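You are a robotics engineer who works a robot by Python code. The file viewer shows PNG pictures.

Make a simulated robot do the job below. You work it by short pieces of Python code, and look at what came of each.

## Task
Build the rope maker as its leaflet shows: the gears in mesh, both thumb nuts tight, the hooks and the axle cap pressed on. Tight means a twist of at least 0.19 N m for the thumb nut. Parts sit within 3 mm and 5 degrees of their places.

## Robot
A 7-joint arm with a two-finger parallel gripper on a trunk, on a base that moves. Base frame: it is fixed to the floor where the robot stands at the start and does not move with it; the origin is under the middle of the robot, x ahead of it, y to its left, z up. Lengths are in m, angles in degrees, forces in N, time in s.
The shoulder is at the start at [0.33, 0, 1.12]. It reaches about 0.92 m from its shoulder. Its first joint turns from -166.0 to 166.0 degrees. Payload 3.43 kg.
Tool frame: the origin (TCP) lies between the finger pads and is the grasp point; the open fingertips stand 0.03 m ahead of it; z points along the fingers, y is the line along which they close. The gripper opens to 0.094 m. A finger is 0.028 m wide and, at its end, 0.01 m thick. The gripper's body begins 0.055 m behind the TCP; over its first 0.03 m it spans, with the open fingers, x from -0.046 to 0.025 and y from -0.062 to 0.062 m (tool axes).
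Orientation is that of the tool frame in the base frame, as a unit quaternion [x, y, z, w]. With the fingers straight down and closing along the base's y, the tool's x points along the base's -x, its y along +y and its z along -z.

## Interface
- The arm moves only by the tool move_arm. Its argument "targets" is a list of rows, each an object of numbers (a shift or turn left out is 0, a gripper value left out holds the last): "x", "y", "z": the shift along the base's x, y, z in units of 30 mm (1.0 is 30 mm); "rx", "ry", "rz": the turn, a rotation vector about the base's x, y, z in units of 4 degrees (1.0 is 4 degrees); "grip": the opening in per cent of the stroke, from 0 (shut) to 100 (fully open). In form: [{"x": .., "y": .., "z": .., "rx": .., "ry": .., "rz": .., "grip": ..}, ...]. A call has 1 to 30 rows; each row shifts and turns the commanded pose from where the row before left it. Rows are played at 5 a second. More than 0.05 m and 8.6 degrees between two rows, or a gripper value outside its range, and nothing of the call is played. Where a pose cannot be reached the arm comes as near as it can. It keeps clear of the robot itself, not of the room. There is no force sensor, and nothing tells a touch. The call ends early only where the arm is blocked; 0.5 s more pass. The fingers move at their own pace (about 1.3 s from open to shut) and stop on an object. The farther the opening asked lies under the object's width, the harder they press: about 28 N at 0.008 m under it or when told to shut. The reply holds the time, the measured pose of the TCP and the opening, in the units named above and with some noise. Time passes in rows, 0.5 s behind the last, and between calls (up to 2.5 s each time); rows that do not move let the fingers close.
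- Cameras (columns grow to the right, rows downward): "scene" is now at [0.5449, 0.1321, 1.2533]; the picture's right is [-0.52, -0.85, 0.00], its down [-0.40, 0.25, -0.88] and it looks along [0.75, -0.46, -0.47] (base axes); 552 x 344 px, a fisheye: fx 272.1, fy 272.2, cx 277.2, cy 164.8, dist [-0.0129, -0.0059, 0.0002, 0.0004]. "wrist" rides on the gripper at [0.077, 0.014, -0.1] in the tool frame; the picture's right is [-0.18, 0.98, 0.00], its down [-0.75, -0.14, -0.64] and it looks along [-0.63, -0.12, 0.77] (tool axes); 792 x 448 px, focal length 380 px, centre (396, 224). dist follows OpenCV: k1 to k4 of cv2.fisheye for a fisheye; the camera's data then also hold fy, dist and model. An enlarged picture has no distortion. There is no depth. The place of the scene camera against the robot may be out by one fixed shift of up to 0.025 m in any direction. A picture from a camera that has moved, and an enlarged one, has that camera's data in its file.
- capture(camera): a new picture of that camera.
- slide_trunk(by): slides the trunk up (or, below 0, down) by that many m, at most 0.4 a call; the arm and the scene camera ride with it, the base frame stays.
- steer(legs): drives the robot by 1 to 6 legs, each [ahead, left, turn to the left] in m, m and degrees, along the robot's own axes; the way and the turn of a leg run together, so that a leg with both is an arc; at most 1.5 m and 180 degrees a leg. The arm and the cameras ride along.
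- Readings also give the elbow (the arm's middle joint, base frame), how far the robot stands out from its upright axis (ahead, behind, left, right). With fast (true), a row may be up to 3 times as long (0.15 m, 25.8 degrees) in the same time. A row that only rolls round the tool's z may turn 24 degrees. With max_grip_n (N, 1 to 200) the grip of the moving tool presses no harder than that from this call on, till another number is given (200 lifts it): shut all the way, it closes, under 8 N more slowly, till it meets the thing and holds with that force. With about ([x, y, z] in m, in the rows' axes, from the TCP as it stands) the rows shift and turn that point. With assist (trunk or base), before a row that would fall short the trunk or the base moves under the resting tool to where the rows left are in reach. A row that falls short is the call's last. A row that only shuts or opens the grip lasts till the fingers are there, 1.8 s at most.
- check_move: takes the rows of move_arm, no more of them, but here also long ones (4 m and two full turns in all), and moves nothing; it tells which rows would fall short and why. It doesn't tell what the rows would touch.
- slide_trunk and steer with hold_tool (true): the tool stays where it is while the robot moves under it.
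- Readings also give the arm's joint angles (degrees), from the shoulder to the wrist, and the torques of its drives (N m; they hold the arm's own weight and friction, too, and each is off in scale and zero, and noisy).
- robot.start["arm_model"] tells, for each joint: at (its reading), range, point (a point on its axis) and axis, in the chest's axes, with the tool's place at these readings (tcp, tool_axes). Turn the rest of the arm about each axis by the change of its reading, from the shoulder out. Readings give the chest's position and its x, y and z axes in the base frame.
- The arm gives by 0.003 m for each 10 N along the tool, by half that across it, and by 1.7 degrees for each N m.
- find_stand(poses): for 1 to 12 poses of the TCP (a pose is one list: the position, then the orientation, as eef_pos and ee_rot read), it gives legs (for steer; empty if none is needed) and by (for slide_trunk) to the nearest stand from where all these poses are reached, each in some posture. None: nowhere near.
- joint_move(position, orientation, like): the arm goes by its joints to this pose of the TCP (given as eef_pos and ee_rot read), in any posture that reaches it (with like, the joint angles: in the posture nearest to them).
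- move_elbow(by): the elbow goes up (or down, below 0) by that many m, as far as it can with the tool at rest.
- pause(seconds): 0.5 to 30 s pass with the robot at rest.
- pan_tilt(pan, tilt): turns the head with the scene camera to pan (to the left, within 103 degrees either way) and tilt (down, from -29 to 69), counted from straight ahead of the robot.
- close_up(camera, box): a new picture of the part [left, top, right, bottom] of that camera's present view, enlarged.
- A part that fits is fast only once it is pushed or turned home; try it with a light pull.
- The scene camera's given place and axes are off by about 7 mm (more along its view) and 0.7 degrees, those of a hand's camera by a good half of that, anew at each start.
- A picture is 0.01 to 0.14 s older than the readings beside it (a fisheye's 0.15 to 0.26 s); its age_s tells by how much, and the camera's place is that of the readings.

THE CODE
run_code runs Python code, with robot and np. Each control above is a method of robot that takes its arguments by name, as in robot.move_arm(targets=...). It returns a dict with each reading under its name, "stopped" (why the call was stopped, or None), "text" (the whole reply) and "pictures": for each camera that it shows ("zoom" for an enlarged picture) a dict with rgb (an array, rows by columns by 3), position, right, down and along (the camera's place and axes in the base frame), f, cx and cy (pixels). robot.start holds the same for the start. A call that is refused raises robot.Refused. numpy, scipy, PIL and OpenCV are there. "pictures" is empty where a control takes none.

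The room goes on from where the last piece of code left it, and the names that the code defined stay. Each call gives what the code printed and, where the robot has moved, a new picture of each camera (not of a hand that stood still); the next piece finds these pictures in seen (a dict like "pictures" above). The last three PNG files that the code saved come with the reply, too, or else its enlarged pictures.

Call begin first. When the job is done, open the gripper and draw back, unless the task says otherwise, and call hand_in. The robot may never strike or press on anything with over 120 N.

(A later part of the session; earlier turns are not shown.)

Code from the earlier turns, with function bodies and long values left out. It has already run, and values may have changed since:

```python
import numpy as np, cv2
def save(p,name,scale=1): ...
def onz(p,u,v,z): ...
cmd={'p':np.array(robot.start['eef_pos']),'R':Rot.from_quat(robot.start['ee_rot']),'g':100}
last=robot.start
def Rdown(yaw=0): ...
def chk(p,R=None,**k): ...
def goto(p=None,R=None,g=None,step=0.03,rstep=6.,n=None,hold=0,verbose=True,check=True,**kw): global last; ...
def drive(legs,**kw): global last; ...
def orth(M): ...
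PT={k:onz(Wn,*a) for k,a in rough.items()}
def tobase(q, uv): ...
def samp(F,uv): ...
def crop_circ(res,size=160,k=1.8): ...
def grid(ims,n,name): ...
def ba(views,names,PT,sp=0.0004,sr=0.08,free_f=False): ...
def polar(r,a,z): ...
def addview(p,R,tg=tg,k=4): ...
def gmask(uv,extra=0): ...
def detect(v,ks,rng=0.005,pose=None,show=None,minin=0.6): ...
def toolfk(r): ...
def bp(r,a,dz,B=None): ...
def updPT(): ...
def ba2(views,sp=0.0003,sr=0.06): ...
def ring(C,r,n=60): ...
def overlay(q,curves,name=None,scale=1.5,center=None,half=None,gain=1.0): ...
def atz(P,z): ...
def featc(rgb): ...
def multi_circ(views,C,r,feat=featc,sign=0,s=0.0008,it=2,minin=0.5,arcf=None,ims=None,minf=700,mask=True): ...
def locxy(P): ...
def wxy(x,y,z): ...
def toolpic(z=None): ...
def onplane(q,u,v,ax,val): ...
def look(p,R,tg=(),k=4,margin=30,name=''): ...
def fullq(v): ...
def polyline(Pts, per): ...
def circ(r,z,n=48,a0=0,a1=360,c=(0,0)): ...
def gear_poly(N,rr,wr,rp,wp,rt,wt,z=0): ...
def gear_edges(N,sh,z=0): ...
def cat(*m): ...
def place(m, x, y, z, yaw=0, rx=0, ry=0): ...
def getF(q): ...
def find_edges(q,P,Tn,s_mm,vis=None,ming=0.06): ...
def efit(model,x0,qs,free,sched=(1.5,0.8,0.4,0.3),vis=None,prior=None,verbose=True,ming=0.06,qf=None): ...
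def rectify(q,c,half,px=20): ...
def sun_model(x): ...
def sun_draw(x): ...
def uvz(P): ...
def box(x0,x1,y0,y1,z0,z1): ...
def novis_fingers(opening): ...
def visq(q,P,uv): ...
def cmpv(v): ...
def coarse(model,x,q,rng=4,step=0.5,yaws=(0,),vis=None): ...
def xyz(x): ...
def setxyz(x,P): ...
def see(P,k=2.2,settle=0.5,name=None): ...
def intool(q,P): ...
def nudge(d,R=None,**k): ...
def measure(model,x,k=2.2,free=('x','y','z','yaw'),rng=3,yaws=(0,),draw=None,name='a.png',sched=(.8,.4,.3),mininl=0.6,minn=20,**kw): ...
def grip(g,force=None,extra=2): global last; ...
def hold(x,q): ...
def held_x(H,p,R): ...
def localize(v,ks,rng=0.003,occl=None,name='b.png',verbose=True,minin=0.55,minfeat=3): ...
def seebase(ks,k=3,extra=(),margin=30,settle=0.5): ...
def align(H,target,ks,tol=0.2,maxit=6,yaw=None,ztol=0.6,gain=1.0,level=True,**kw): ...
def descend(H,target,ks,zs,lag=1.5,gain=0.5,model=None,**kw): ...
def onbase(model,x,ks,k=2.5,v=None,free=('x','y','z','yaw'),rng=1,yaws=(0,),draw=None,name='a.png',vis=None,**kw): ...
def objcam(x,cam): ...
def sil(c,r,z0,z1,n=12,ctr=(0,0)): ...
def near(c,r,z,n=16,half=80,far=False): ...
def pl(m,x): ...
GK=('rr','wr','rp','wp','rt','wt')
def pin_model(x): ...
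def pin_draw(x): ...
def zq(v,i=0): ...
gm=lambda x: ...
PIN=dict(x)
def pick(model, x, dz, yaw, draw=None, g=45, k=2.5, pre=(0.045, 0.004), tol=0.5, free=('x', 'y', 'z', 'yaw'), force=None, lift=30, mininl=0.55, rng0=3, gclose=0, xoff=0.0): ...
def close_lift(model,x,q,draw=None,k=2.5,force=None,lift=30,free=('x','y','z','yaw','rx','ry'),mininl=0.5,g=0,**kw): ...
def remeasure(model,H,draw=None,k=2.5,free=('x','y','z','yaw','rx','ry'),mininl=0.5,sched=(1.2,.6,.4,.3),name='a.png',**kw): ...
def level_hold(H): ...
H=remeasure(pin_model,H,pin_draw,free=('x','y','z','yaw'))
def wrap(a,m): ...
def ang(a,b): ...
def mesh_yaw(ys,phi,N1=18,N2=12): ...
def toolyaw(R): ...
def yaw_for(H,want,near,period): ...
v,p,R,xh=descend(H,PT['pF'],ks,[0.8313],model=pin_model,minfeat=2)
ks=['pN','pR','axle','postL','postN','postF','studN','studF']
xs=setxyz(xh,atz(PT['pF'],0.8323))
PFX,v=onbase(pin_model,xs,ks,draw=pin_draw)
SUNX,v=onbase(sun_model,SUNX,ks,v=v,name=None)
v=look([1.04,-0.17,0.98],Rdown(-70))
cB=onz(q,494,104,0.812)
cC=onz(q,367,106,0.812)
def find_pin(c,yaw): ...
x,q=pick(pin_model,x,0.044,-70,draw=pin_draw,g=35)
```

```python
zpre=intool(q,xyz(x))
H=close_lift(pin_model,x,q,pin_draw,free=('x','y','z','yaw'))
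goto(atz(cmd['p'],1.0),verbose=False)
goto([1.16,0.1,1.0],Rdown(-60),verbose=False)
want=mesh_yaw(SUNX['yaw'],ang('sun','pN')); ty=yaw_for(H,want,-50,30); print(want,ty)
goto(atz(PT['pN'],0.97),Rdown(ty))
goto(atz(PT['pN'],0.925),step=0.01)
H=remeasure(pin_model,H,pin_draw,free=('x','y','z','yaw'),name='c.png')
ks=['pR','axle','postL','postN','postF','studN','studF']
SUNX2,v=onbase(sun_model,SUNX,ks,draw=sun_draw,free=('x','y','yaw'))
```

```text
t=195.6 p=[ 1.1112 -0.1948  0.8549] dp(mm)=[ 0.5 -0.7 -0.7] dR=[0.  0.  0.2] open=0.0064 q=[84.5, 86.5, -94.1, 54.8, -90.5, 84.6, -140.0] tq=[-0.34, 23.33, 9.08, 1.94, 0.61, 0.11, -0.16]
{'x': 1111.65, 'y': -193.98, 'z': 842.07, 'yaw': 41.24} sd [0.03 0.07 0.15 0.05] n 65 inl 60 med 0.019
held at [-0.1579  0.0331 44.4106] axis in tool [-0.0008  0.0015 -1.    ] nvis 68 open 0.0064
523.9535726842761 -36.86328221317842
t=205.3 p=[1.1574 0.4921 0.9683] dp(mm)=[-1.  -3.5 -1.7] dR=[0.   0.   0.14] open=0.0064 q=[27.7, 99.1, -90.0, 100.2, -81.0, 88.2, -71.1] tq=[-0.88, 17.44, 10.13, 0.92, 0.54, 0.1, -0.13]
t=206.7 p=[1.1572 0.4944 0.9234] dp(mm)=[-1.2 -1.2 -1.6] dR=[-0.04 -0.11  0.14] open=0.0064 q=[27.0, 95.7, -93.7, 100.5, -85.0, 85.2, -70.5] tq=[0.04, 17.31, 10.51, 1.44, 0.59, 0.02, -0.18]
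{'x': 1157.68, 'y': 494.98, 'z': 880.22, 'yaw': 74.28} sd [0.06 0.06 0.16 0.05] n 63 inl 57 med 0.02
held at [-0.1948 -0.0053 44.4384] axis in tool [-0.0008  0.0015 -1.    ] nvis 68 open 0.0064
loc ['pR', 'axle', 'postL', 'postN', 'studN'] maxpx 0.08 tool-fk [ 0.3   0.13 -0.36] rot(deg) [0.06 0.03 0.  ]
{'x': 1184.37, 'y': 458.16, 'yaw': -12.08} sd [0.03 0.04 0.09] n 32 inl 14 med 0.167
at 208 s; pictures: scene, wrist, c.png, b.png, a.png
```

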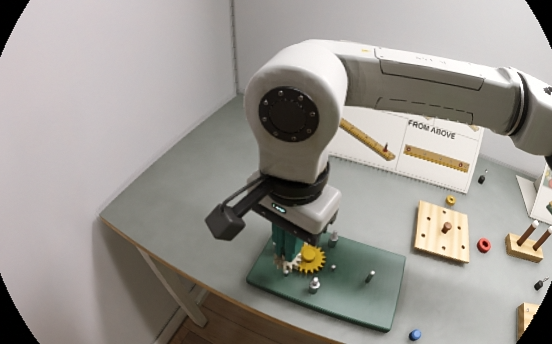

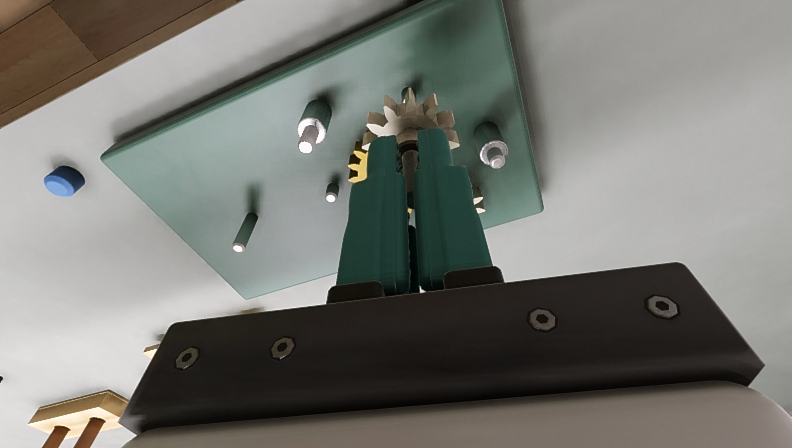

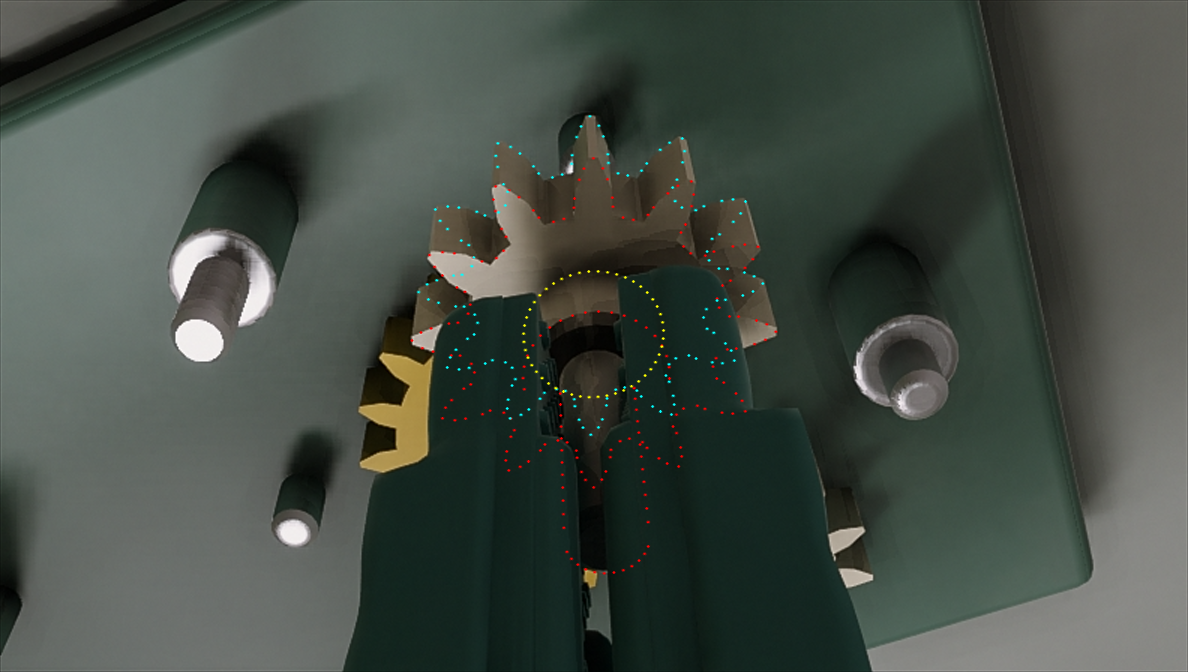

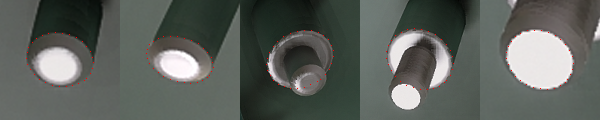

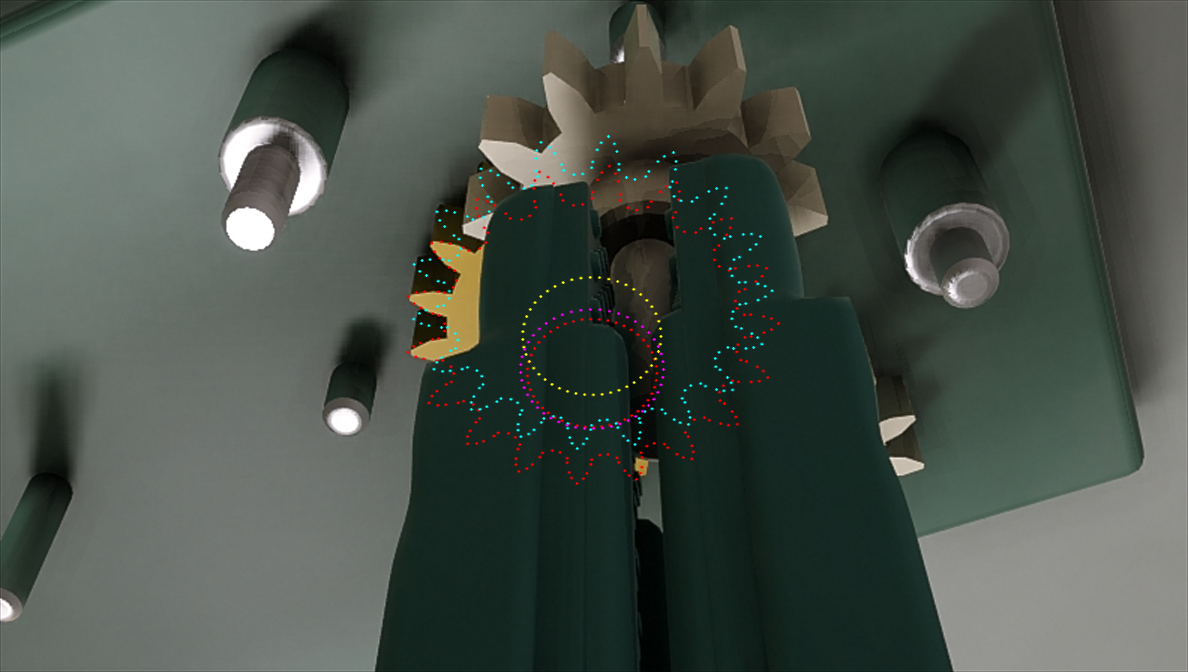

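```python
ks=['pR','axle','postL','postN','studN']
want=mesh_yaw(SUNX['yaw'],ang('sun','pN')); y0=held_x(H,cmd['p'],cmd['R'])['yaw']; want=y0+wrap(want-y0,30)
v,p,R,xh=align(H,atz(PT['pN'],0.8468),ks,tol=0.45,yaw=want,gain=0.9,maxit=6,minfeat=2,ztol=1.0)
v,p,R,xh=descend(H,PT['pN'],ks,[0.8435,0.840,0.836,0.833,0.8315],model=pin_model,minfeat=2,gain=0.4)
overlay(zq(v,-1),pin_draw(xh),'a.png');
```

```text
err [  0.49   0.47 -33.04] tilt 0.15 0.14 yaw 74.28 cmd-act [0.6  0.5  0.72] 5
err [-1.14  0.21 -2.81] tilt 0.14 0.17 yaw 73.79 cmd-act [-0.62  0.65  1.21] 5
err [-0.32 -0.85 -0.31] tilt 0.14 0.2 yaw 74.28 cmd-act [-0.84 -0.21  1.19] 5
err [ 0.25  0.03 -0.25] tilt 0.16 0.25 yaw 73.76 cmd-act [-0.6  -0.09  0.97] 5
z 843.60 (aim 843.5) xy err [0.92 0.07] yaw 73.79 cmd-act [ 0.16 -0.02  0.96] tq [-0.25, 17.69, 10.52, 1.98, 0.62, 0.08, -0.14] slip [-0.13 -0.19  0.45] dyaw -0.48 tilt -0.79 1.41 inl 51
z 840.21 (aim 840.0) xy err [0.19 0.57] yaw 73.76 cmd-act [-0.18  0.67  0.75] tq [0.09, 17.19, 10.12, 2.15, 0.68, 0.35, -0.15] slip [ 0.01  0.03 -0.14] dyaw 0.16 tilt -0.32 -0.16 inl 57
z 836.37 (aim 836.0) xy err [0.4  0.34] yaw 73.85 cmd-act [0.21 0.57 0.38] tq [-0.09, 17.12, 10.3, 2.19, 0.78, 0.25, -0.14] slip [ 0.02  0.04 -0.16] dyaw 0.20 tilt -0.41 -0.37 inl 58
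z 833.51 (aim 833.0) xy err [0.42 0.28] yaw 73.82 cmd-act [ 0.46  0.65 -0.13] tq [-0.51, 16.79, 9.98, 2.72, 0.99, 0.21, -0.13] slip [ 0.04  0.04 -0.2 ] dyaw 0.15 tilt -0.53 -0.34 inl 59
z 832.15 (aim 831.5) xy err [0.44 0.23] yaw 73.81 cmd-act [ 0.66  0.69 -0.77] tq [-0.65, 16.44, 9.5, 2.79, 1.07, 0.24, -0.15] slip [ 0.07  0.07 -0.3 ] dyaw 0.25 tilt -0.47 -0.59 inl 58
at 219 s; pictures: scene, wrist, b.png, a.png
```

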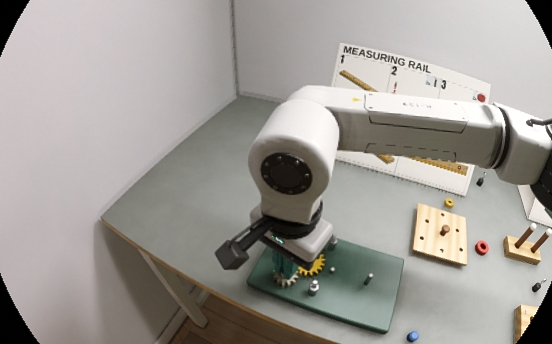

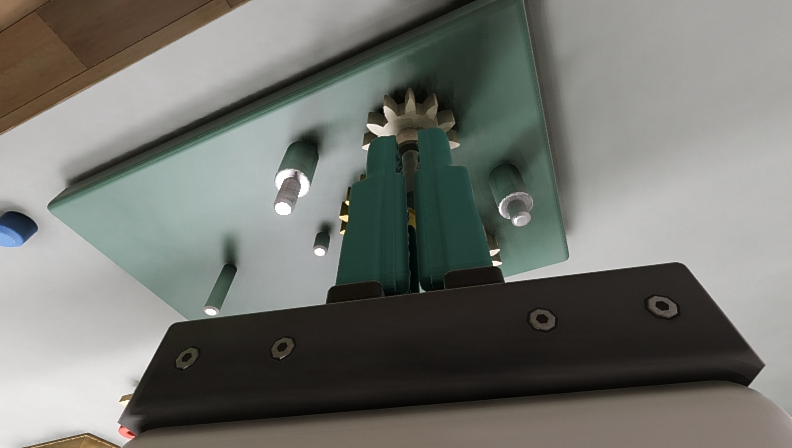

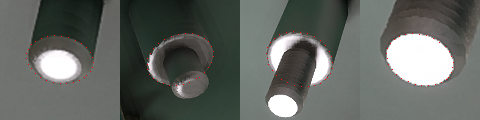

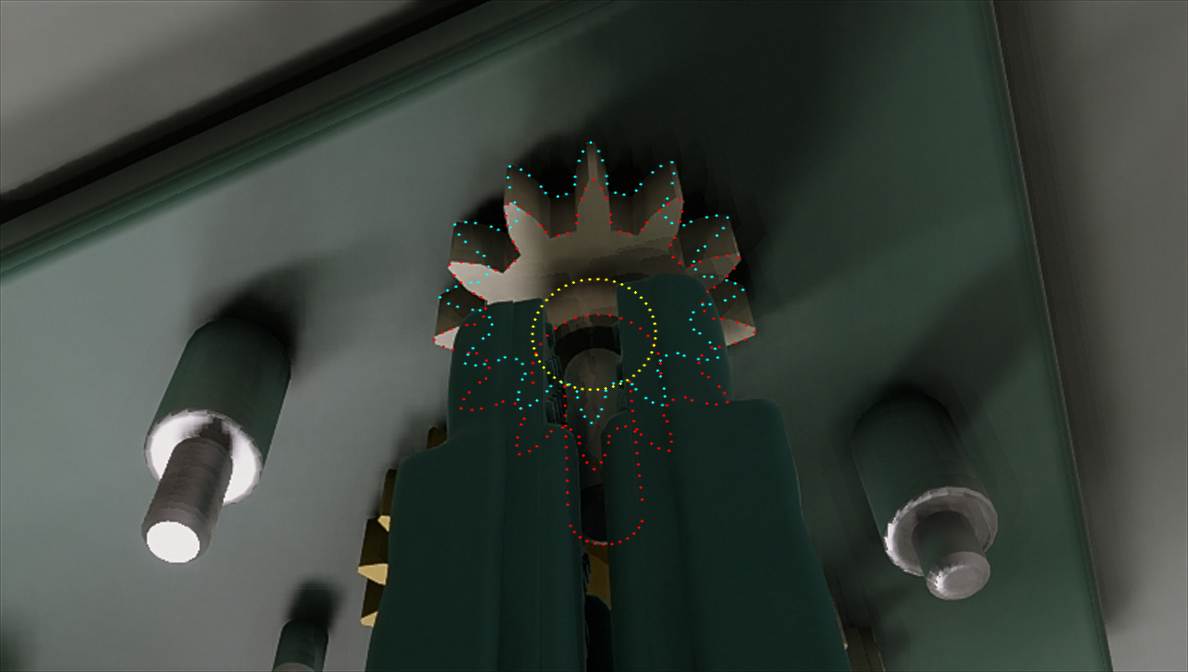

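```python
nudge([-0.6,-0.5,0.6],verbose=False); grip(30)
nudge([0,0,40],step=0.008,verbose=False)
goto([1.175,0.47,0.945],step=0.015)
print(last['chest position'],last['head pan, tilt'],last['robot x, y, heading'])
ks=['pR','axle','postL','postN','postF','studN','studF']
xs=setxyz(xh,atz(PT['pN'],0.8323)); xs.update(rx=0,ry=0)
PNX,v=onbase(pin_model,xs,ks,draw=pin_draw); print((xyz(PNX)-PT['pN'])*1e3)
SUNX,v=onbase(sun_model,SUNX,ks,v=v,name=None)
goto([1.17,0.40,1.0],Rdown(-40),verbose=False)
goto([1.10,0.1,1.0],Rdown(-60),g=35,verbose=False)
goto([1.02,-0.19,1.0],Rdown(-70),verbose=False)
x=find_pin(cC+[0.002,-0.004,0],-70)
x,q=pick(pin_model,x,0.044,-70,draw=pin_draw,g=35)
```

```text
t=221.0 p=[1.1574 0.4956 0.8752] dp(mm)=[-0.4  0.1 -1.2] dR=[ 0.14 -0.29  0.15] open=0.0278 q=[26.7, 90.1, -97.2, 100.2, -91.4, 82.7, -69.4] tq=[-0.34, 17.52, 10.3, 2.0, 0.57, 0.07, -0.15]
t=223.4 p=[1.1756 0.469  0.9437] dp(mm)=[ 0.6 -1.  -1.3] dR=[ 0.14 -0.29  0.15] open=0.0278 q=[30.5, 95.4, -91.8, 99.2, -85.0, 87.1, -74.5] tq=[-0.51, 17.46, 10.41, 1.05, 0.61, 0.1, -0.15]
[0.7418, 0.3083, 1.1265] [0.0, 39.9] [0.4094, 0.3105, -0.1]
loc ['axle', 'postL', 'postN', 'postF', 'studN', 'studF'] maxpx 0.13 tool-fk [ 0.15 -0.16  0.64] rot(deg) [0.08 0.04 0.03]
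{'x': 1157.91, 'y': 495.63, 'z': 832.96, 'yaw': 74.04} sd [0.03 0.02 0.12 0.03] n 156 inl 151 med 0.021
[-0.5384  0.0014  1.9065]
{'x': 1184.34, 'y': 458.8, 'z': 832.86, 'yaw': -10.61} sd [0.02 0.02 0.07 0.01] n 237 inl 220 med 0.017
{'x': 1018.35, 'y': -210.9, 'z': 812.0, 'yaw': 32.11} sd [0.01 0.04 0.12 0.02] n 186 inl 174 med 0.015
in tool [  2.11  -0.37 123.61] open 0.0329 nvis 188
{'x': 1018.14, 'y': -211.09, 'z': 811.52, 'yaw': 32.01} sd [0.01 0.04 0.1  0.02] n 183 inl 174 med 0.013
in tool [ 0.26  1.97 87.19] open 0.0329 nvis 188
{'x': 1018.46, 'y': -211.38, 'z': 811.82, 'yaw': 32.07} sd [0.01 0.05 0.09 0.03] n 167 inl 154 med 0.016
in tool [-1.07 -1.3  49.04] open 0.0329 nvis 178
{'x': 1018.02, 'y': -211.58, 'z': 811.96, 'yaw': 32.0} sd [0.01 0.05 0.09 0.03] n 163 inl 147 med 0.018
in tool [ 0.95 -0.68 44.72] open 0.0329 nvis 174
{'x': 1017.78, 'y': -211.52, 'z': 811.88, 'yaw': 32.01} sd [0.01 0.04 0.08 0.03] n 165 inl 150 med 0.016
in tool [ 0.58  0.56 43.4 ] open 0.0329 nvis 175
{'x': 1018.05, 'y': -211.27, 'z': 811.33, 'yaw': 32.01} sd [0.01 0.05 0.09 0.03] n 164 inl 147 med 0.019
in tool [-0.55  1.07 44.1 ] open 0.0329 nvis 174
{'x': 1017.99, 'y': -211.63, 'z': 811.62, 'yaw': 32.03} sd [0.01 0.05 0.1  0.03] n 164 inl 148 med 0.016
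in tool [ 0.11  0.04 44.56] open 0.0329 nvis 176
at 239 s; pictures: scene, wrist, b.png, a.png
```

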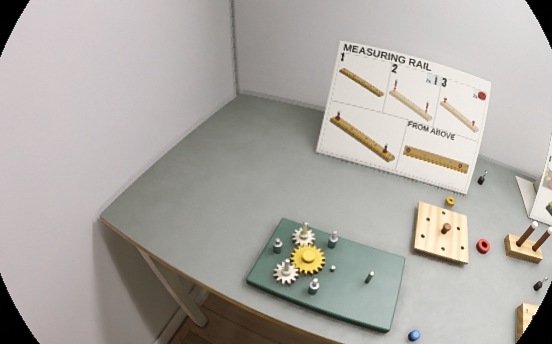

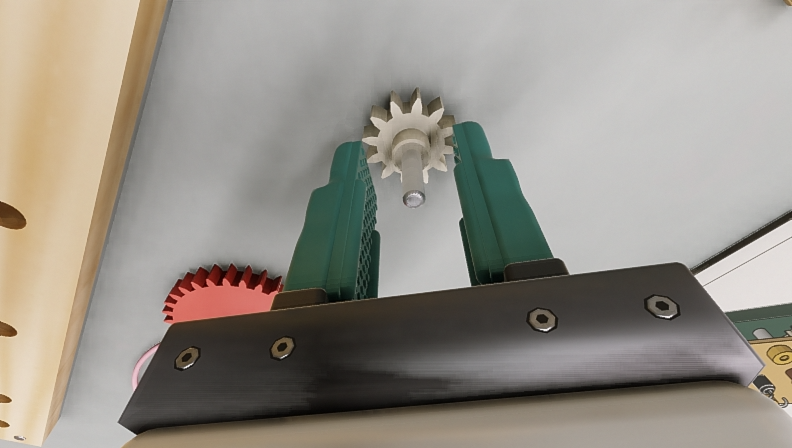

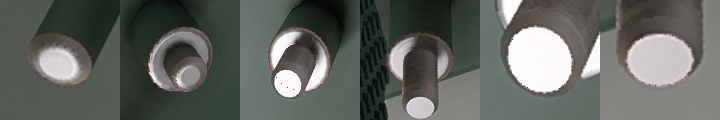

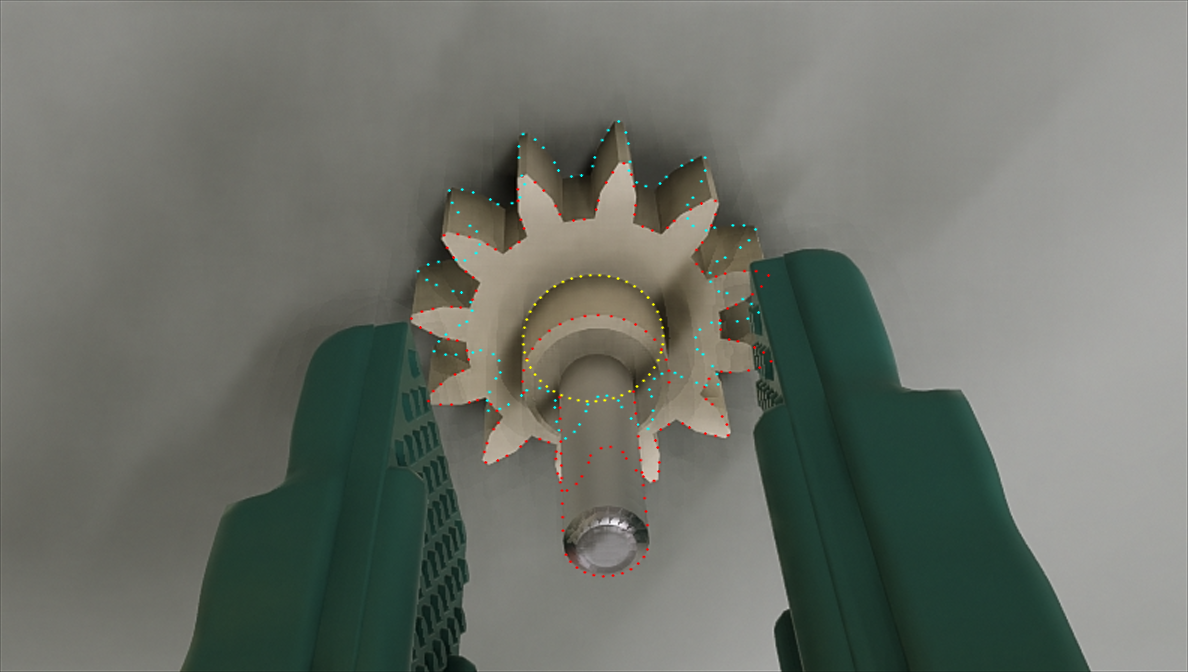

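```python
H=close_lift(pin_model,x,q,pin_draw,free=('x','y','z','yaw'))
goto(atz(cmd['p'],1.0),verbose=False)
goto([1.12,0.1,1.0],Rdown(-60),verbose=False)
want=mesh_yaw(SUNX['yaw'],ang('sun','pR')); ty=yaw_for(H,want,-25,30); print(want,ty)
goto(atz(PT['pR'],0.97),Rdown(ty))
goto(atz(PT['pR'],0.905),step=0.01)
H=remeasure(pin_model,H,pin_draw,free=('x','y','z','yaw'),name='c.png')
ks=['axle','postL','postN','postF','studN','studF']
SUNX2,v=onbase(sun_model,SUNX,ks,draw=sun_draw,free=('yaw',),rng=0)
```

```text
t=240.8 p=[ 1.0187 -0.2117  0.8552] dp(mm)=[-1.  -1.7 -1.4] dR=[0.16 0.03 0.11] open=0.0065 q=[98.0, 85.1, -92.6, 66.1, -93.3, 85.7, -141.9] tq=[-0.32, 22.01, 9.86, 2.28, 0.61, 0.1, -0.14]
{'x': 1019.36, 'y': -210.39, 'z': 842.75, 'yaw': 31.94} sd [0.03 0.07 0.15 0.07] n 62 inl 55 med 0.013
held at [ 0.2173  0.0296 44.0057] axis in tool [ 0.0008  0.0007 -1.    ] nvis 65 open 0.0065
-76.096768495458 -27.994809866415437
t=249.9 p=[1.1618 0.418  0.9684] dp(mm)=[-3.7 -0.  -1.6] dR=[ 0.06 -0.25  0.23] open=0.0065 q=[39.0, 97.6, -87.5, 104.5, -82.1, 90.3, -86.7] tq=[0.08, 16.98, 10.25, 0.98, 0.71, 0.13, -0.18]
t=251.8 p=[1.1638 0.4174 0.9053] dp(mm)=[-1.7 -0.6  0.3] dR=[ 0.08 -0.14  0.23] open=0.0065 q=[38.6, 92.7, -93.3, 104.9, -88.3, 85.9, -86.3] tq=[-0.72, 16.31, 10.12, 1.53, 0.55, 0.01, -0.17]
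{'x': 1162.98, 'y': 417.78, 'z': 860.67, 'yaw': 74.06} sd [0.07 0.06 0.18 0.08] n 61 inl 54 med 0.026
held at [ 0.2482  0.0553 43.9245] axis in tool [ 0.0008  0.0007 -1.    ] nvis 65 open 0.0065
Traceback (most recent call last):
  File "code53", line 9, in <module>
    SUNX2,v=onbase(sun_model,SUNX,ks,draw=sun_draw,free=('yaw',),rng=0)
            ~~~~~~^^^^^^^^^^^^^^^^^^^^^^^^^^^^^^^^^^^^^^^^^^^^^^^^^^^^^
  File "code41", line 5, in onbase
    if v is None: v=seebase(ks); localize(v,ks)
                                 ~~~~~~~~^^^^^^
  File "code37", line 27, in localize
    save(v['full'],'b.png'); raise RuntimeError('too few features '+str(list(obs)))
                             ^^^^^^^^^^^^^^^^^^^^^^^^^^^^^^^^^^^^^^^^^^^^^^^^^^^^^^
RuntimeError: too few features ['axle', 'postL']
at 253 s; pictures: scene, wrist, a.png, c.png, b.png
```

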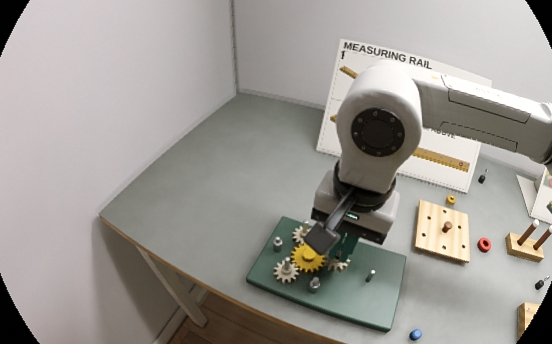

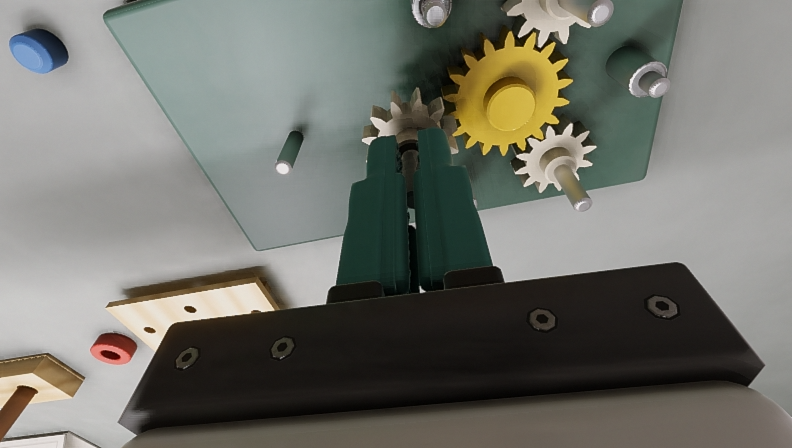

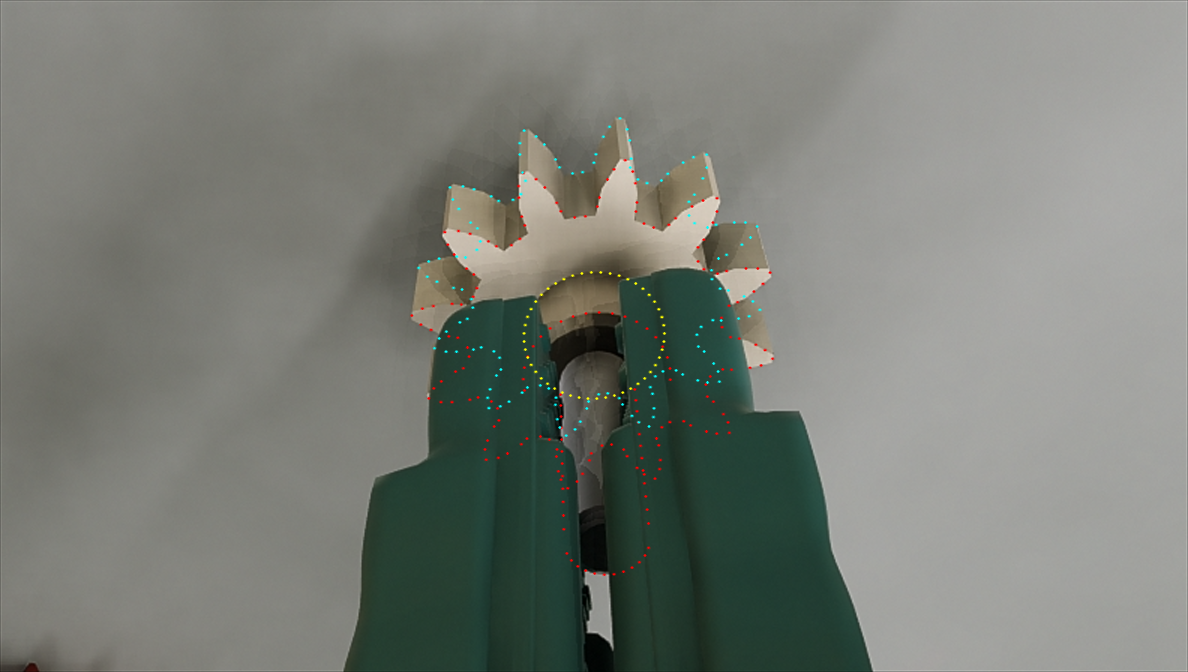

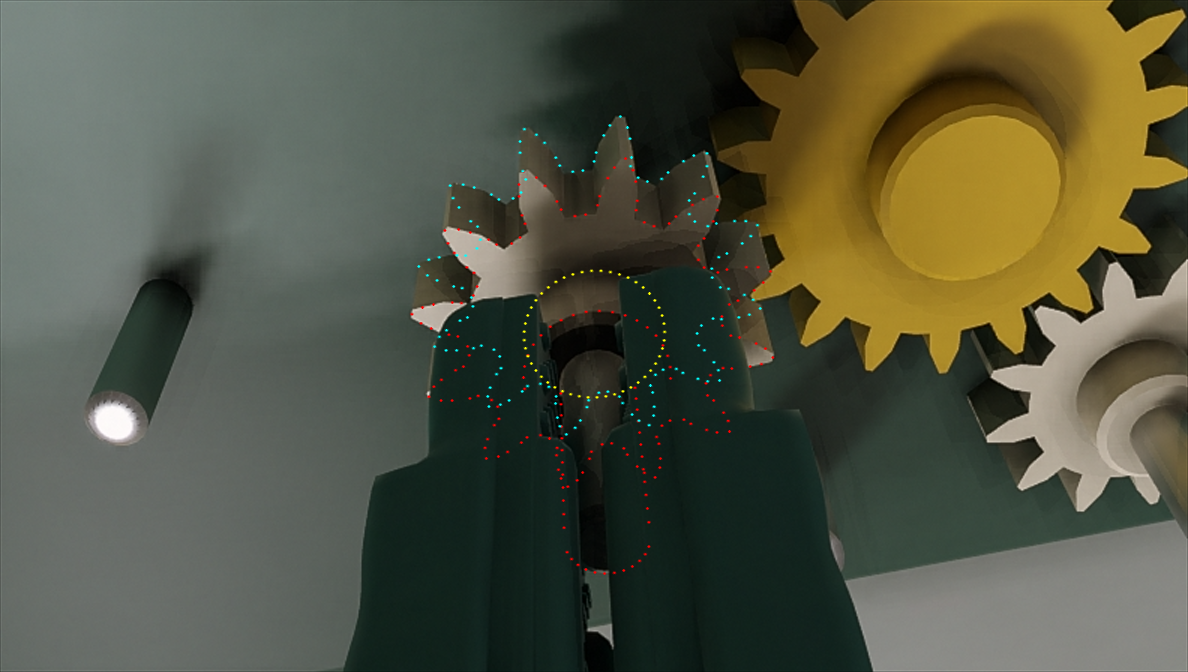

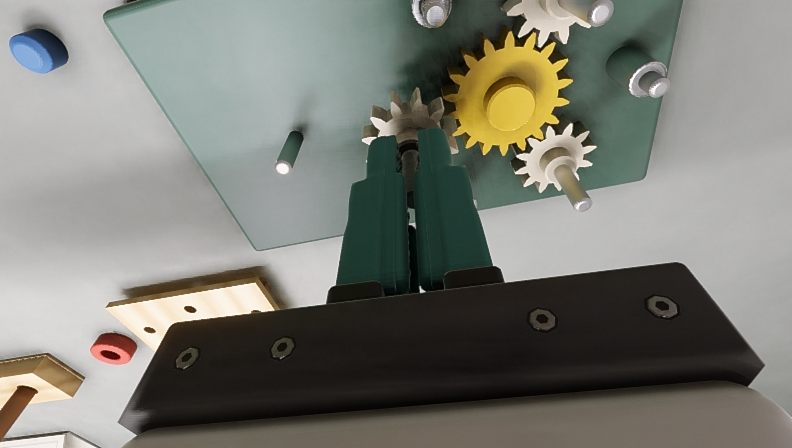

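```python
ks=['axle','postL','postN','studN']
v=seebase(ks); localize(v,ks,minfeat=2)
SUNX2,v=onbase(sun_model,SUNX,ks,v=v,draw=sun_draw,name=None)
assert abs(SUNX2['yaw']-SUNX['yaw'])<1 and np.linalg.norm(xyz(SUNX2)-xyz(SUNX))<0.001
want=mesh_yaw(SUNX2['yaw'],ang('sun','pR')); y0=held_x(H,cmd['p'],cmd['R'])['yaw']; want=y0+wrap(want-y0,30)
v,p,R,xh=align(H,atz(PT['pR'],0.8468),ks,tol=0.45,yaw=want,gain=0.9,maxit=6,minfeat=2,ztol=1.0)
v,p,R,xh=descend(H,PT['pR'],ks,[0.8435,0.840,0.836,0.833,0.8315],model=pin_model,minfeat=2,gain=0.4)
overlay(zq(v,-1),pin_draw(xh),'a.png');
```

```text
loc ['axle', 'postL'] maxpx 0.0 tool-fk [-0.15 -0.16  0.22] rot(deg) [-0.    0.    0.04]
{'x': 1184.41, 'y': 458.67, 'z': 832.52, 'yaw': -10.64} sd [0.03 0.01 0.05 0.01] n 241 inl 222 med 0.015
err [  2.7    0.38 -14.09] tilt 0.12 -0.17 yaw 74.09 cmd-act [2.61 0.68 0.19] 2
err [-0.21  0.55 -1.19] tilt 0.17 -0.09 yaw 74.11 cmd-act [2.08 1.23 0.41] 3
err [-0.57 -0.46 -0.26] tilt 0.17 -0.08 yaw 74.1 cmd-act [1.51 0.72 0.26] 3
err [ 0.23 -0.46  0.25] tilt 0.17 -0.07 yaw 73.6 cmd-act [1.8  0.3  0.54] 3
err [-0.14  0.59  0.25] tilt 0.18 -0.06 yaw 74.1 cmd-act [1.63 0.95 0.76] 3
err [ 0.64  0.61 -0.29] tilt 0.17 -0.08 yaw 74.1 cmd-act [2.3  1.49 0.45] 3
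z 843.72 (aim 843.5) xy err [0.17 0.61] yaw 74.10 cmd-act [2.07 1.73 0.26] tq [-0.36, 17.07, 10.49, 1.93, 0.64, 0.09, -0.15] slip [-0.03 -0.16  0.08] dyaw -0.74 tilt -0.97 0.48 inl 57
z 840.22 (aim 840.0) xy err [-0.19  0.12] yaw 74.10 cmd-act [1.77 1.49 0.04] tq [-0.21, 17.37, 10.44, 1.83, 0.62, 0.09, -0.14] slip [ 0.02 -0.16 -0.06] dyaw -0.76 tilt -0.99 0.39 inl 56
z 836.07 (aim 836.0) xy err [ 0.27 -0.05] yaw 74.10 cmd-act [ 2.14  1.39 -0.03] tq [-0.25, 17.1, 10.4, 1.94, 0.61, 0.08, -0.15] slip [-0.01 -0.16 -0.03] dyaw -0.71 tilt -0.91 0.14 inl 57
z 832.36 (aim 833.0) xy err [-0.18  0.03] yaw 74.10 cmd-act [1.81 1.42 0.62] tq [-0.3, 17.04, 10.52, 2.07, 0.61, 0.08, -0.14] slip [-0.02 -0.15 -0.02] dyaw -0.70 tilt -0.94 0.12 inl 58
z 832.17 (aim 831.5) xy err [-0.31  0.02] yaw 74.10 cmd-act [ 1.59  1.41 -0.05] tq [-0.33, 16.85, 10.13, 1.89, 0.55, 0.04, -0.15] slip [-0.01 -0.16 -0.05] dyaw -0.70 tilt -0.94 0.09 inl 57
at 266 s; pictures: scene, wrist, b.png, a.png
```

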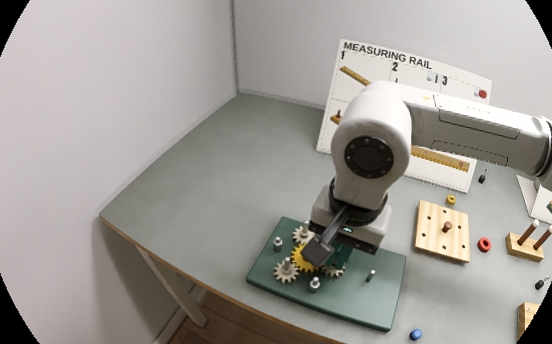

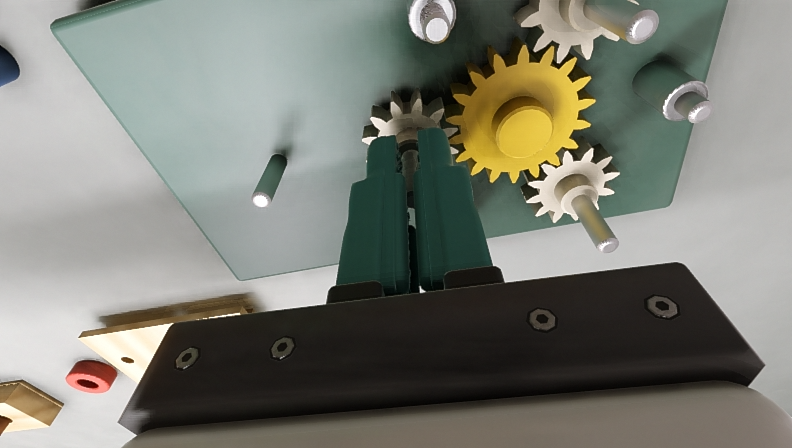

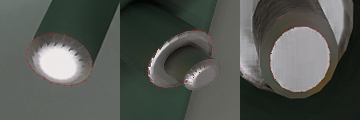

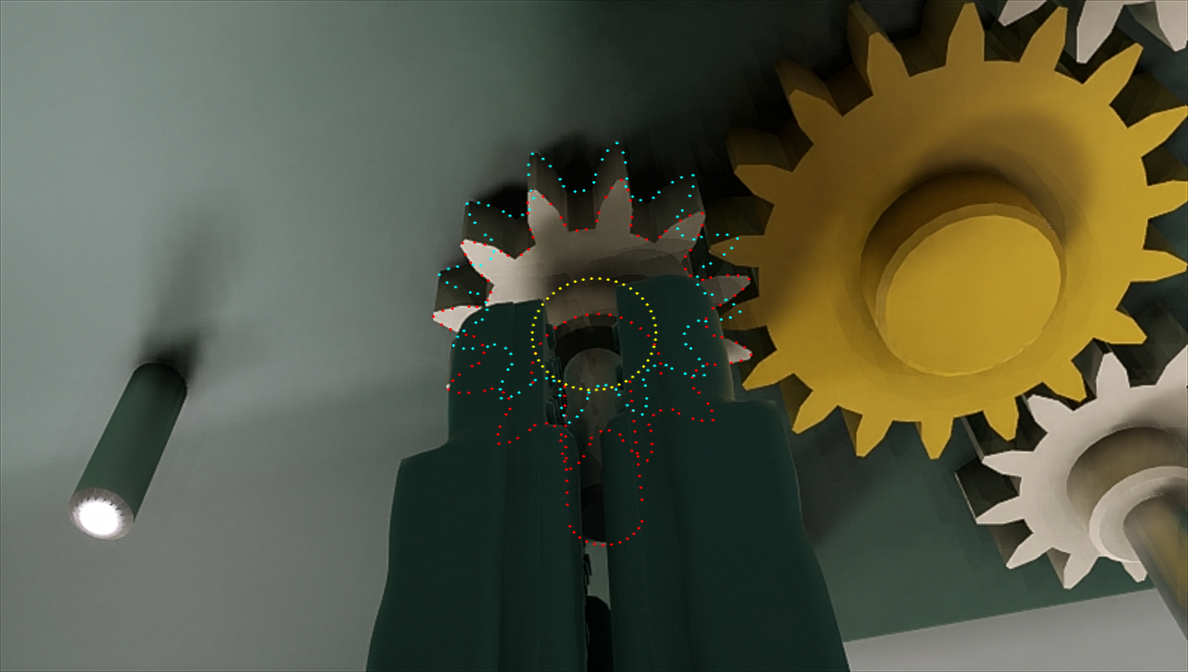

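```python
nudge([0,0,0.4],verbose=False); grip(30)
nudge([0,0,40],step=0.008,verbose=False)
goto([1.165,0.43,0.96],step=0.015)
ks=['axle','postL','postN','postF','studN','studF']
xs=setxyz(xh,atz(PT['pR'],0.8323)); xs.update(rx=0,ry=0)
PRX,v=onbase(pin_model,xs,ks,draw=pin_draw,k=2); print((xyz(PRX)-PT['pR'])*1e3)
SUNX,v=onbase(sun_model,SUNX,ks,v=v,name=None)
goto([1.13,0.53,1.0],Rdown(-25),verbose=False)
r=drive([[0.04,-0.115,0]])
```

```text
t=267.5 p=[1.1654 0.418  0.8764] dp(mm)=[-2.2 -1.1 -0. ] dR=[0.   0.   0.26] open=0.0288 q=[38.2, 90.6, -95.9, 103.9, -90.9, 84.0, -86.6] tq=[-0.36, 16.84, 10.42, 2.01, 0.59, 0.09, -0.15]
t=270.0 p=[1.1631 0.4287 0.9594] dp(mm)=[-1.9 -1.3 -0.6] dR=[ 0.11 -0.03  0.48] open=0.0288 q=[37.3, 95.4, -88.5, 104.1, -84.5, 90.0, -85.5] tq=[0.05, 17.15, 10.43, 1.45, 0.63, 0.11, -0.13]
loc ['axle', 'postL', 'studF'] maxpx 0.01 tool-fk [-0.13  0.24 -0.75] rot(deg) [ 0.01 -0.    0.03]
{'x': 1165.57, 'y': 418.29, 'z': 833.36, 'yaw': 73.9} sd [0.04 0.03 0.14 0.03] n 186 inl 166 med 0.035
[0.0703 0.2812 2.3044]
{'x': 1184.32, 'y': 458.69, 'z': 832.8, 'yaw': -10.64} sd [0.03 0.01 0.07 0.01] n 238 inl 226 med 0.013
time: 273.2
eef_pos: [1.1698, 0.4177, 0.9994]
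ee_rot: [0.215, 0.977, 0.0, 0.0]
opening: 0.0288
joint angles: [22.7, 99.3, -86.1, 101.4, -80.1, 92.0, -76.2]
joint torques: [-0.37, 17.31, 10.19, 0.63, 0.6, 0.07, -0.16]
elbow: [1.1335, 0.0876, 1.1881]
trunk travel left (down, up): [-0.319, 0.291]
robot x, y, heading: [0.4543, 0.1993, -0.3]
stands out: [0.822, 0.45, 0.337, 0.304]
chest position: [0.7816, 0.1976, 1.1227]
chest axes: [[1.0, -0.0034, -0.0002], [0.0034, 1.0, 0.0], [0.0002, 0.0, 1.0]]
head pan, tilt: [0.0, 39.9]
at 273 s; pictures: scene, wrist, b.png, a.png
```

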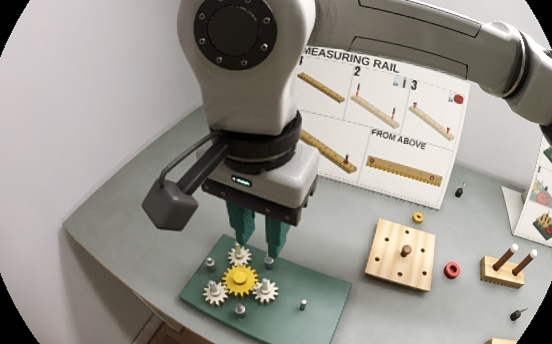

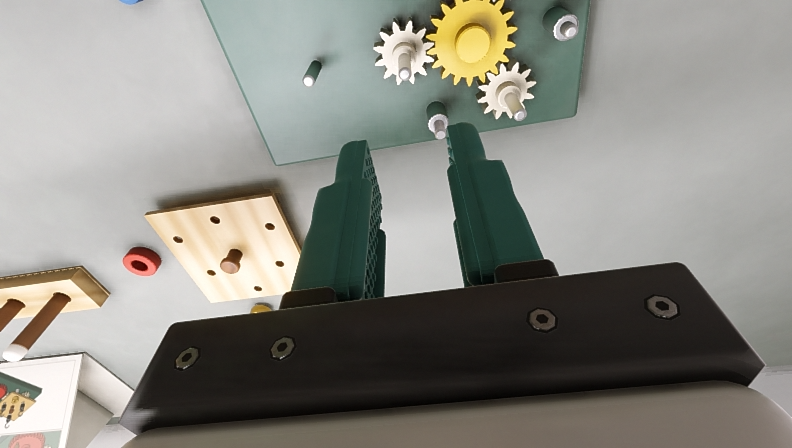

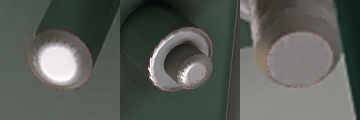

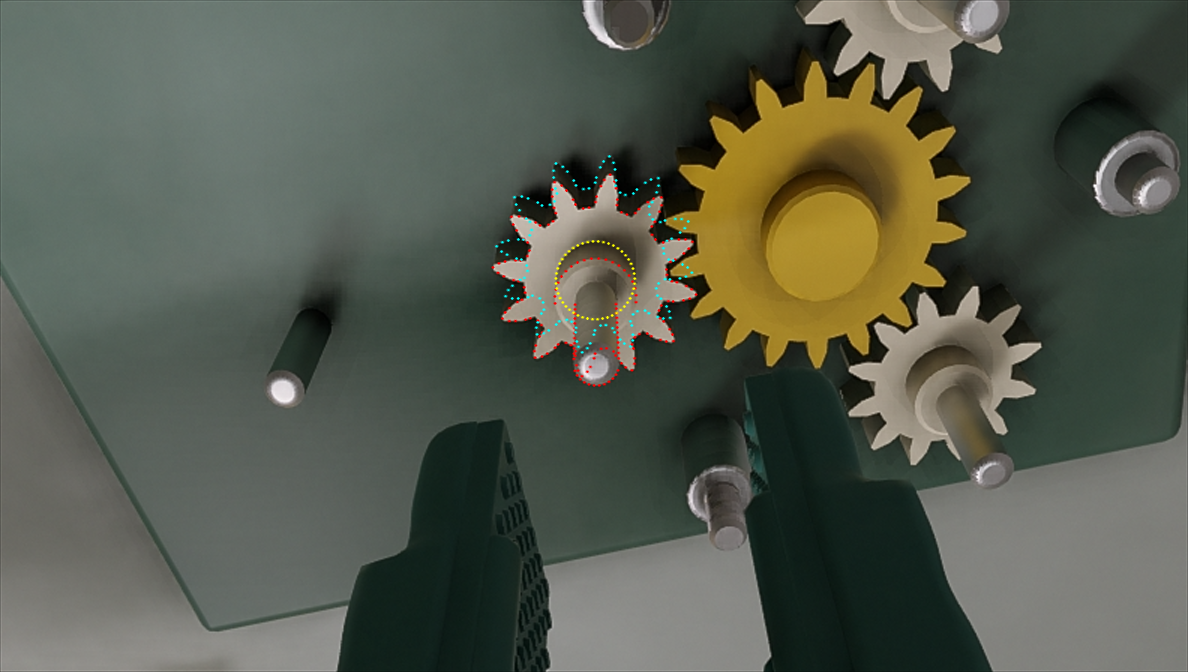

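```python
CH={'xy':np.array(last['chest position'][:2]),'axes':orth(np.array(last['chest axes']))}
cmd['p']=toolfk(last)[0]+[0.001,0.0005,0]; cmd['R']=Rdown(-25)
ks=['axle','postL','postN','postF','studN','studF']
goto([1.14,0.44,0.99],verbose=False)
v=seebase(ks); p,R=localize(v,ks,rng=0.005)
CH['xy']=CH['xy']+(p-toolfk(v['r'])[0])[:2]; print(CH,last['chest position'],cmd['p']-p)
goto([1.12,0.1,1.0],Rdown(-60),g=45,verbose=False)
red0=np.array([0.9375,-0.3533,0.812])
va=look([0.94,-0.31,0.98],Rdown(-70),[red0],k=2.5,margin=60); save(va['z'][0],'a.png',1.5)
```

```text
loc ['axle', 'postL', 'postN', 'postF', 'studN', 'studF'] maxpx 0.12 tool-fk [-0.3   0.34  0.46] rot(deg) [0.04 0.03 0.08]
{'xy': array([0.7813, 0.1979]), 'axes': array([[ 1.    , -0.0034, -0.0002],
       [ 0.0034,  1.    , -0.    ],
       [ 0.0002, -0.    ,  1.    ]])} [0.7818, 0.1985, 1.1234] [ 0.001   0.0009 -0.0013]
t=281.8 p=[ 0.9377 -0.3112  0.9833] dp(mm)=[-2.3 -1.2  3.3] dR=[ 0.03 -0.16  0.46] open=0.0425 q=[116.3, 93.0, -84.1, 82.2, -87.8, 96.1, -144.3] tq=[-0.29, 19.87, 10.37, 1.67, 0.57, 0.09, -0.15]
at 282 s; pictures: scene, wrist, b.png, a.png
```

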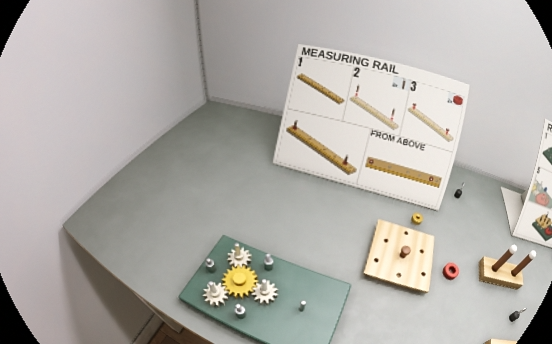

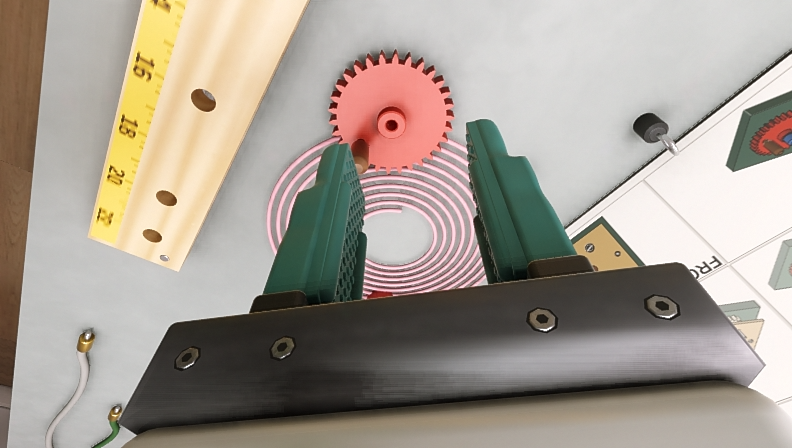

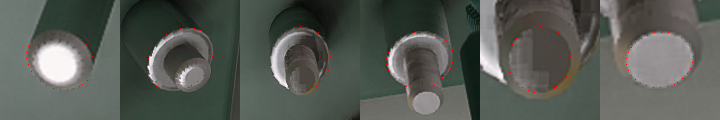

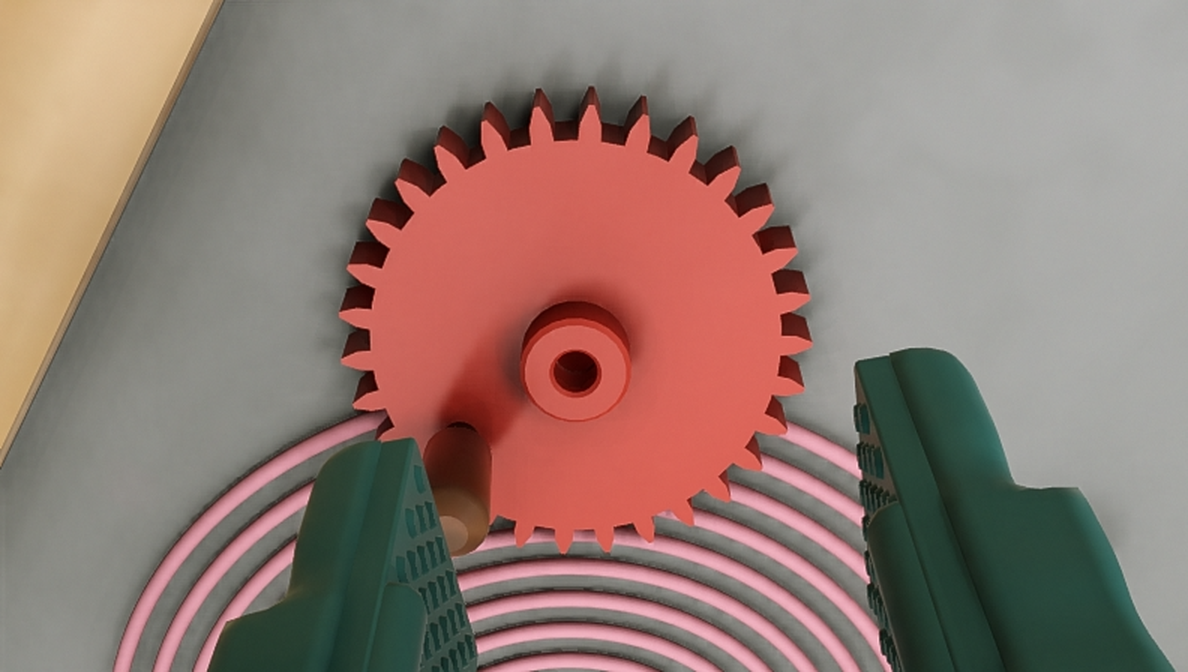

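```python
def red_model(x):
    return pl(cat(gear_edges(30,[x[k] for k in GK]),circ(x['rh'],x['hh'],36),circ(x['rb'],x['hh'],20)),x)
def red_draw(x):
    hc=(x['hr']*np.cos(np.radians(x['ha'])),x['hr']*np.sin(np.radians(x['ha'])))
    return [red_model(x)[0],pl(gear_edges(30,[x[k] for k in GK],-12),x)[0],pl(cat(circ(4,0,20,c=hc),circ(7.5,x['hz'],30,c=hc)),x)[0]]
q=zq(va); c=onz(q,576/1.5,335/1.5,0.812); print(c)
x=dict(x=c[0]*1e3,y=c[1]*1e3,z=812,yaw=0,rr=41.5,wr=2.15,rp=44.3,wp=1.95,rt=47.6,wt=.55,rh=10,hh=10.4,rb=5,rx=0,ry=0,hr=33,ha=0,hz=36)
gm=lambda x:pl(gear_edges(30,[x[k] for k in GK]),x)
x=coarse(gm,x,q,rng=3,step=0.4,yaws=np.arange(0,12,.6),vis=visq)
x=efit(gm,x,[q],['x','y','yaw','z'],vis=visq,sched=(1,.6,.4,.3))
x=efit(red_model,x,[q],['x','y','yaw','z','rr','wr','rp','wp','wt','rh','hh','rb','rx','ry'],vis=visq,sched=(1,.6,.4,.3))
hp=onz(q,461/1.5,441/1.5,x['z']/1e3); d=hp-xyz(x); print(np.linalg.norm(d),np.degrees(np.arctan2(d[1],d[0])))
x['hr']=np.linalg.norm(d)*1e3; x['ha']=np.degrees(np.arctan2(d[1],d[0]))-x['yaw']; print(x['ha'])
overlay(q,red_draw(x),'a.png',scale=3,center=xyz(x),half=185);
```

```text
[ 0.9339 -0.3537  0.812 ]
{'x': 934.57, 'y': -357.7, 'yaw': -0.11, 'z': 811.46} sd [0.01 0.02 0.01 0.05] n 298 inl 275 med 0.03
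{'x': 934.56, 'y': -357.65, 'yaw': -0.1, 'z': 811.56, 'rr': 41.45, 'wr': 2.16, 'rp': 44.17, 'wp': 2.0, 'wt': 0.57, 'rh': 9.93, 'hh': 9.37, 'rb': 5.14, 'rx': -0.0, 'ry': -0.03} sd [0.01 0.04 0.01 0.09 0.02 0.02 0.09 0.02 0.02 0.01 0.04 0.02 0.04 0.03] n 354 inl 322 med 0.024
0.03126374872455631 -131.36821399988807
-131.26540016930943
at 282 s; pictures: a.png
```

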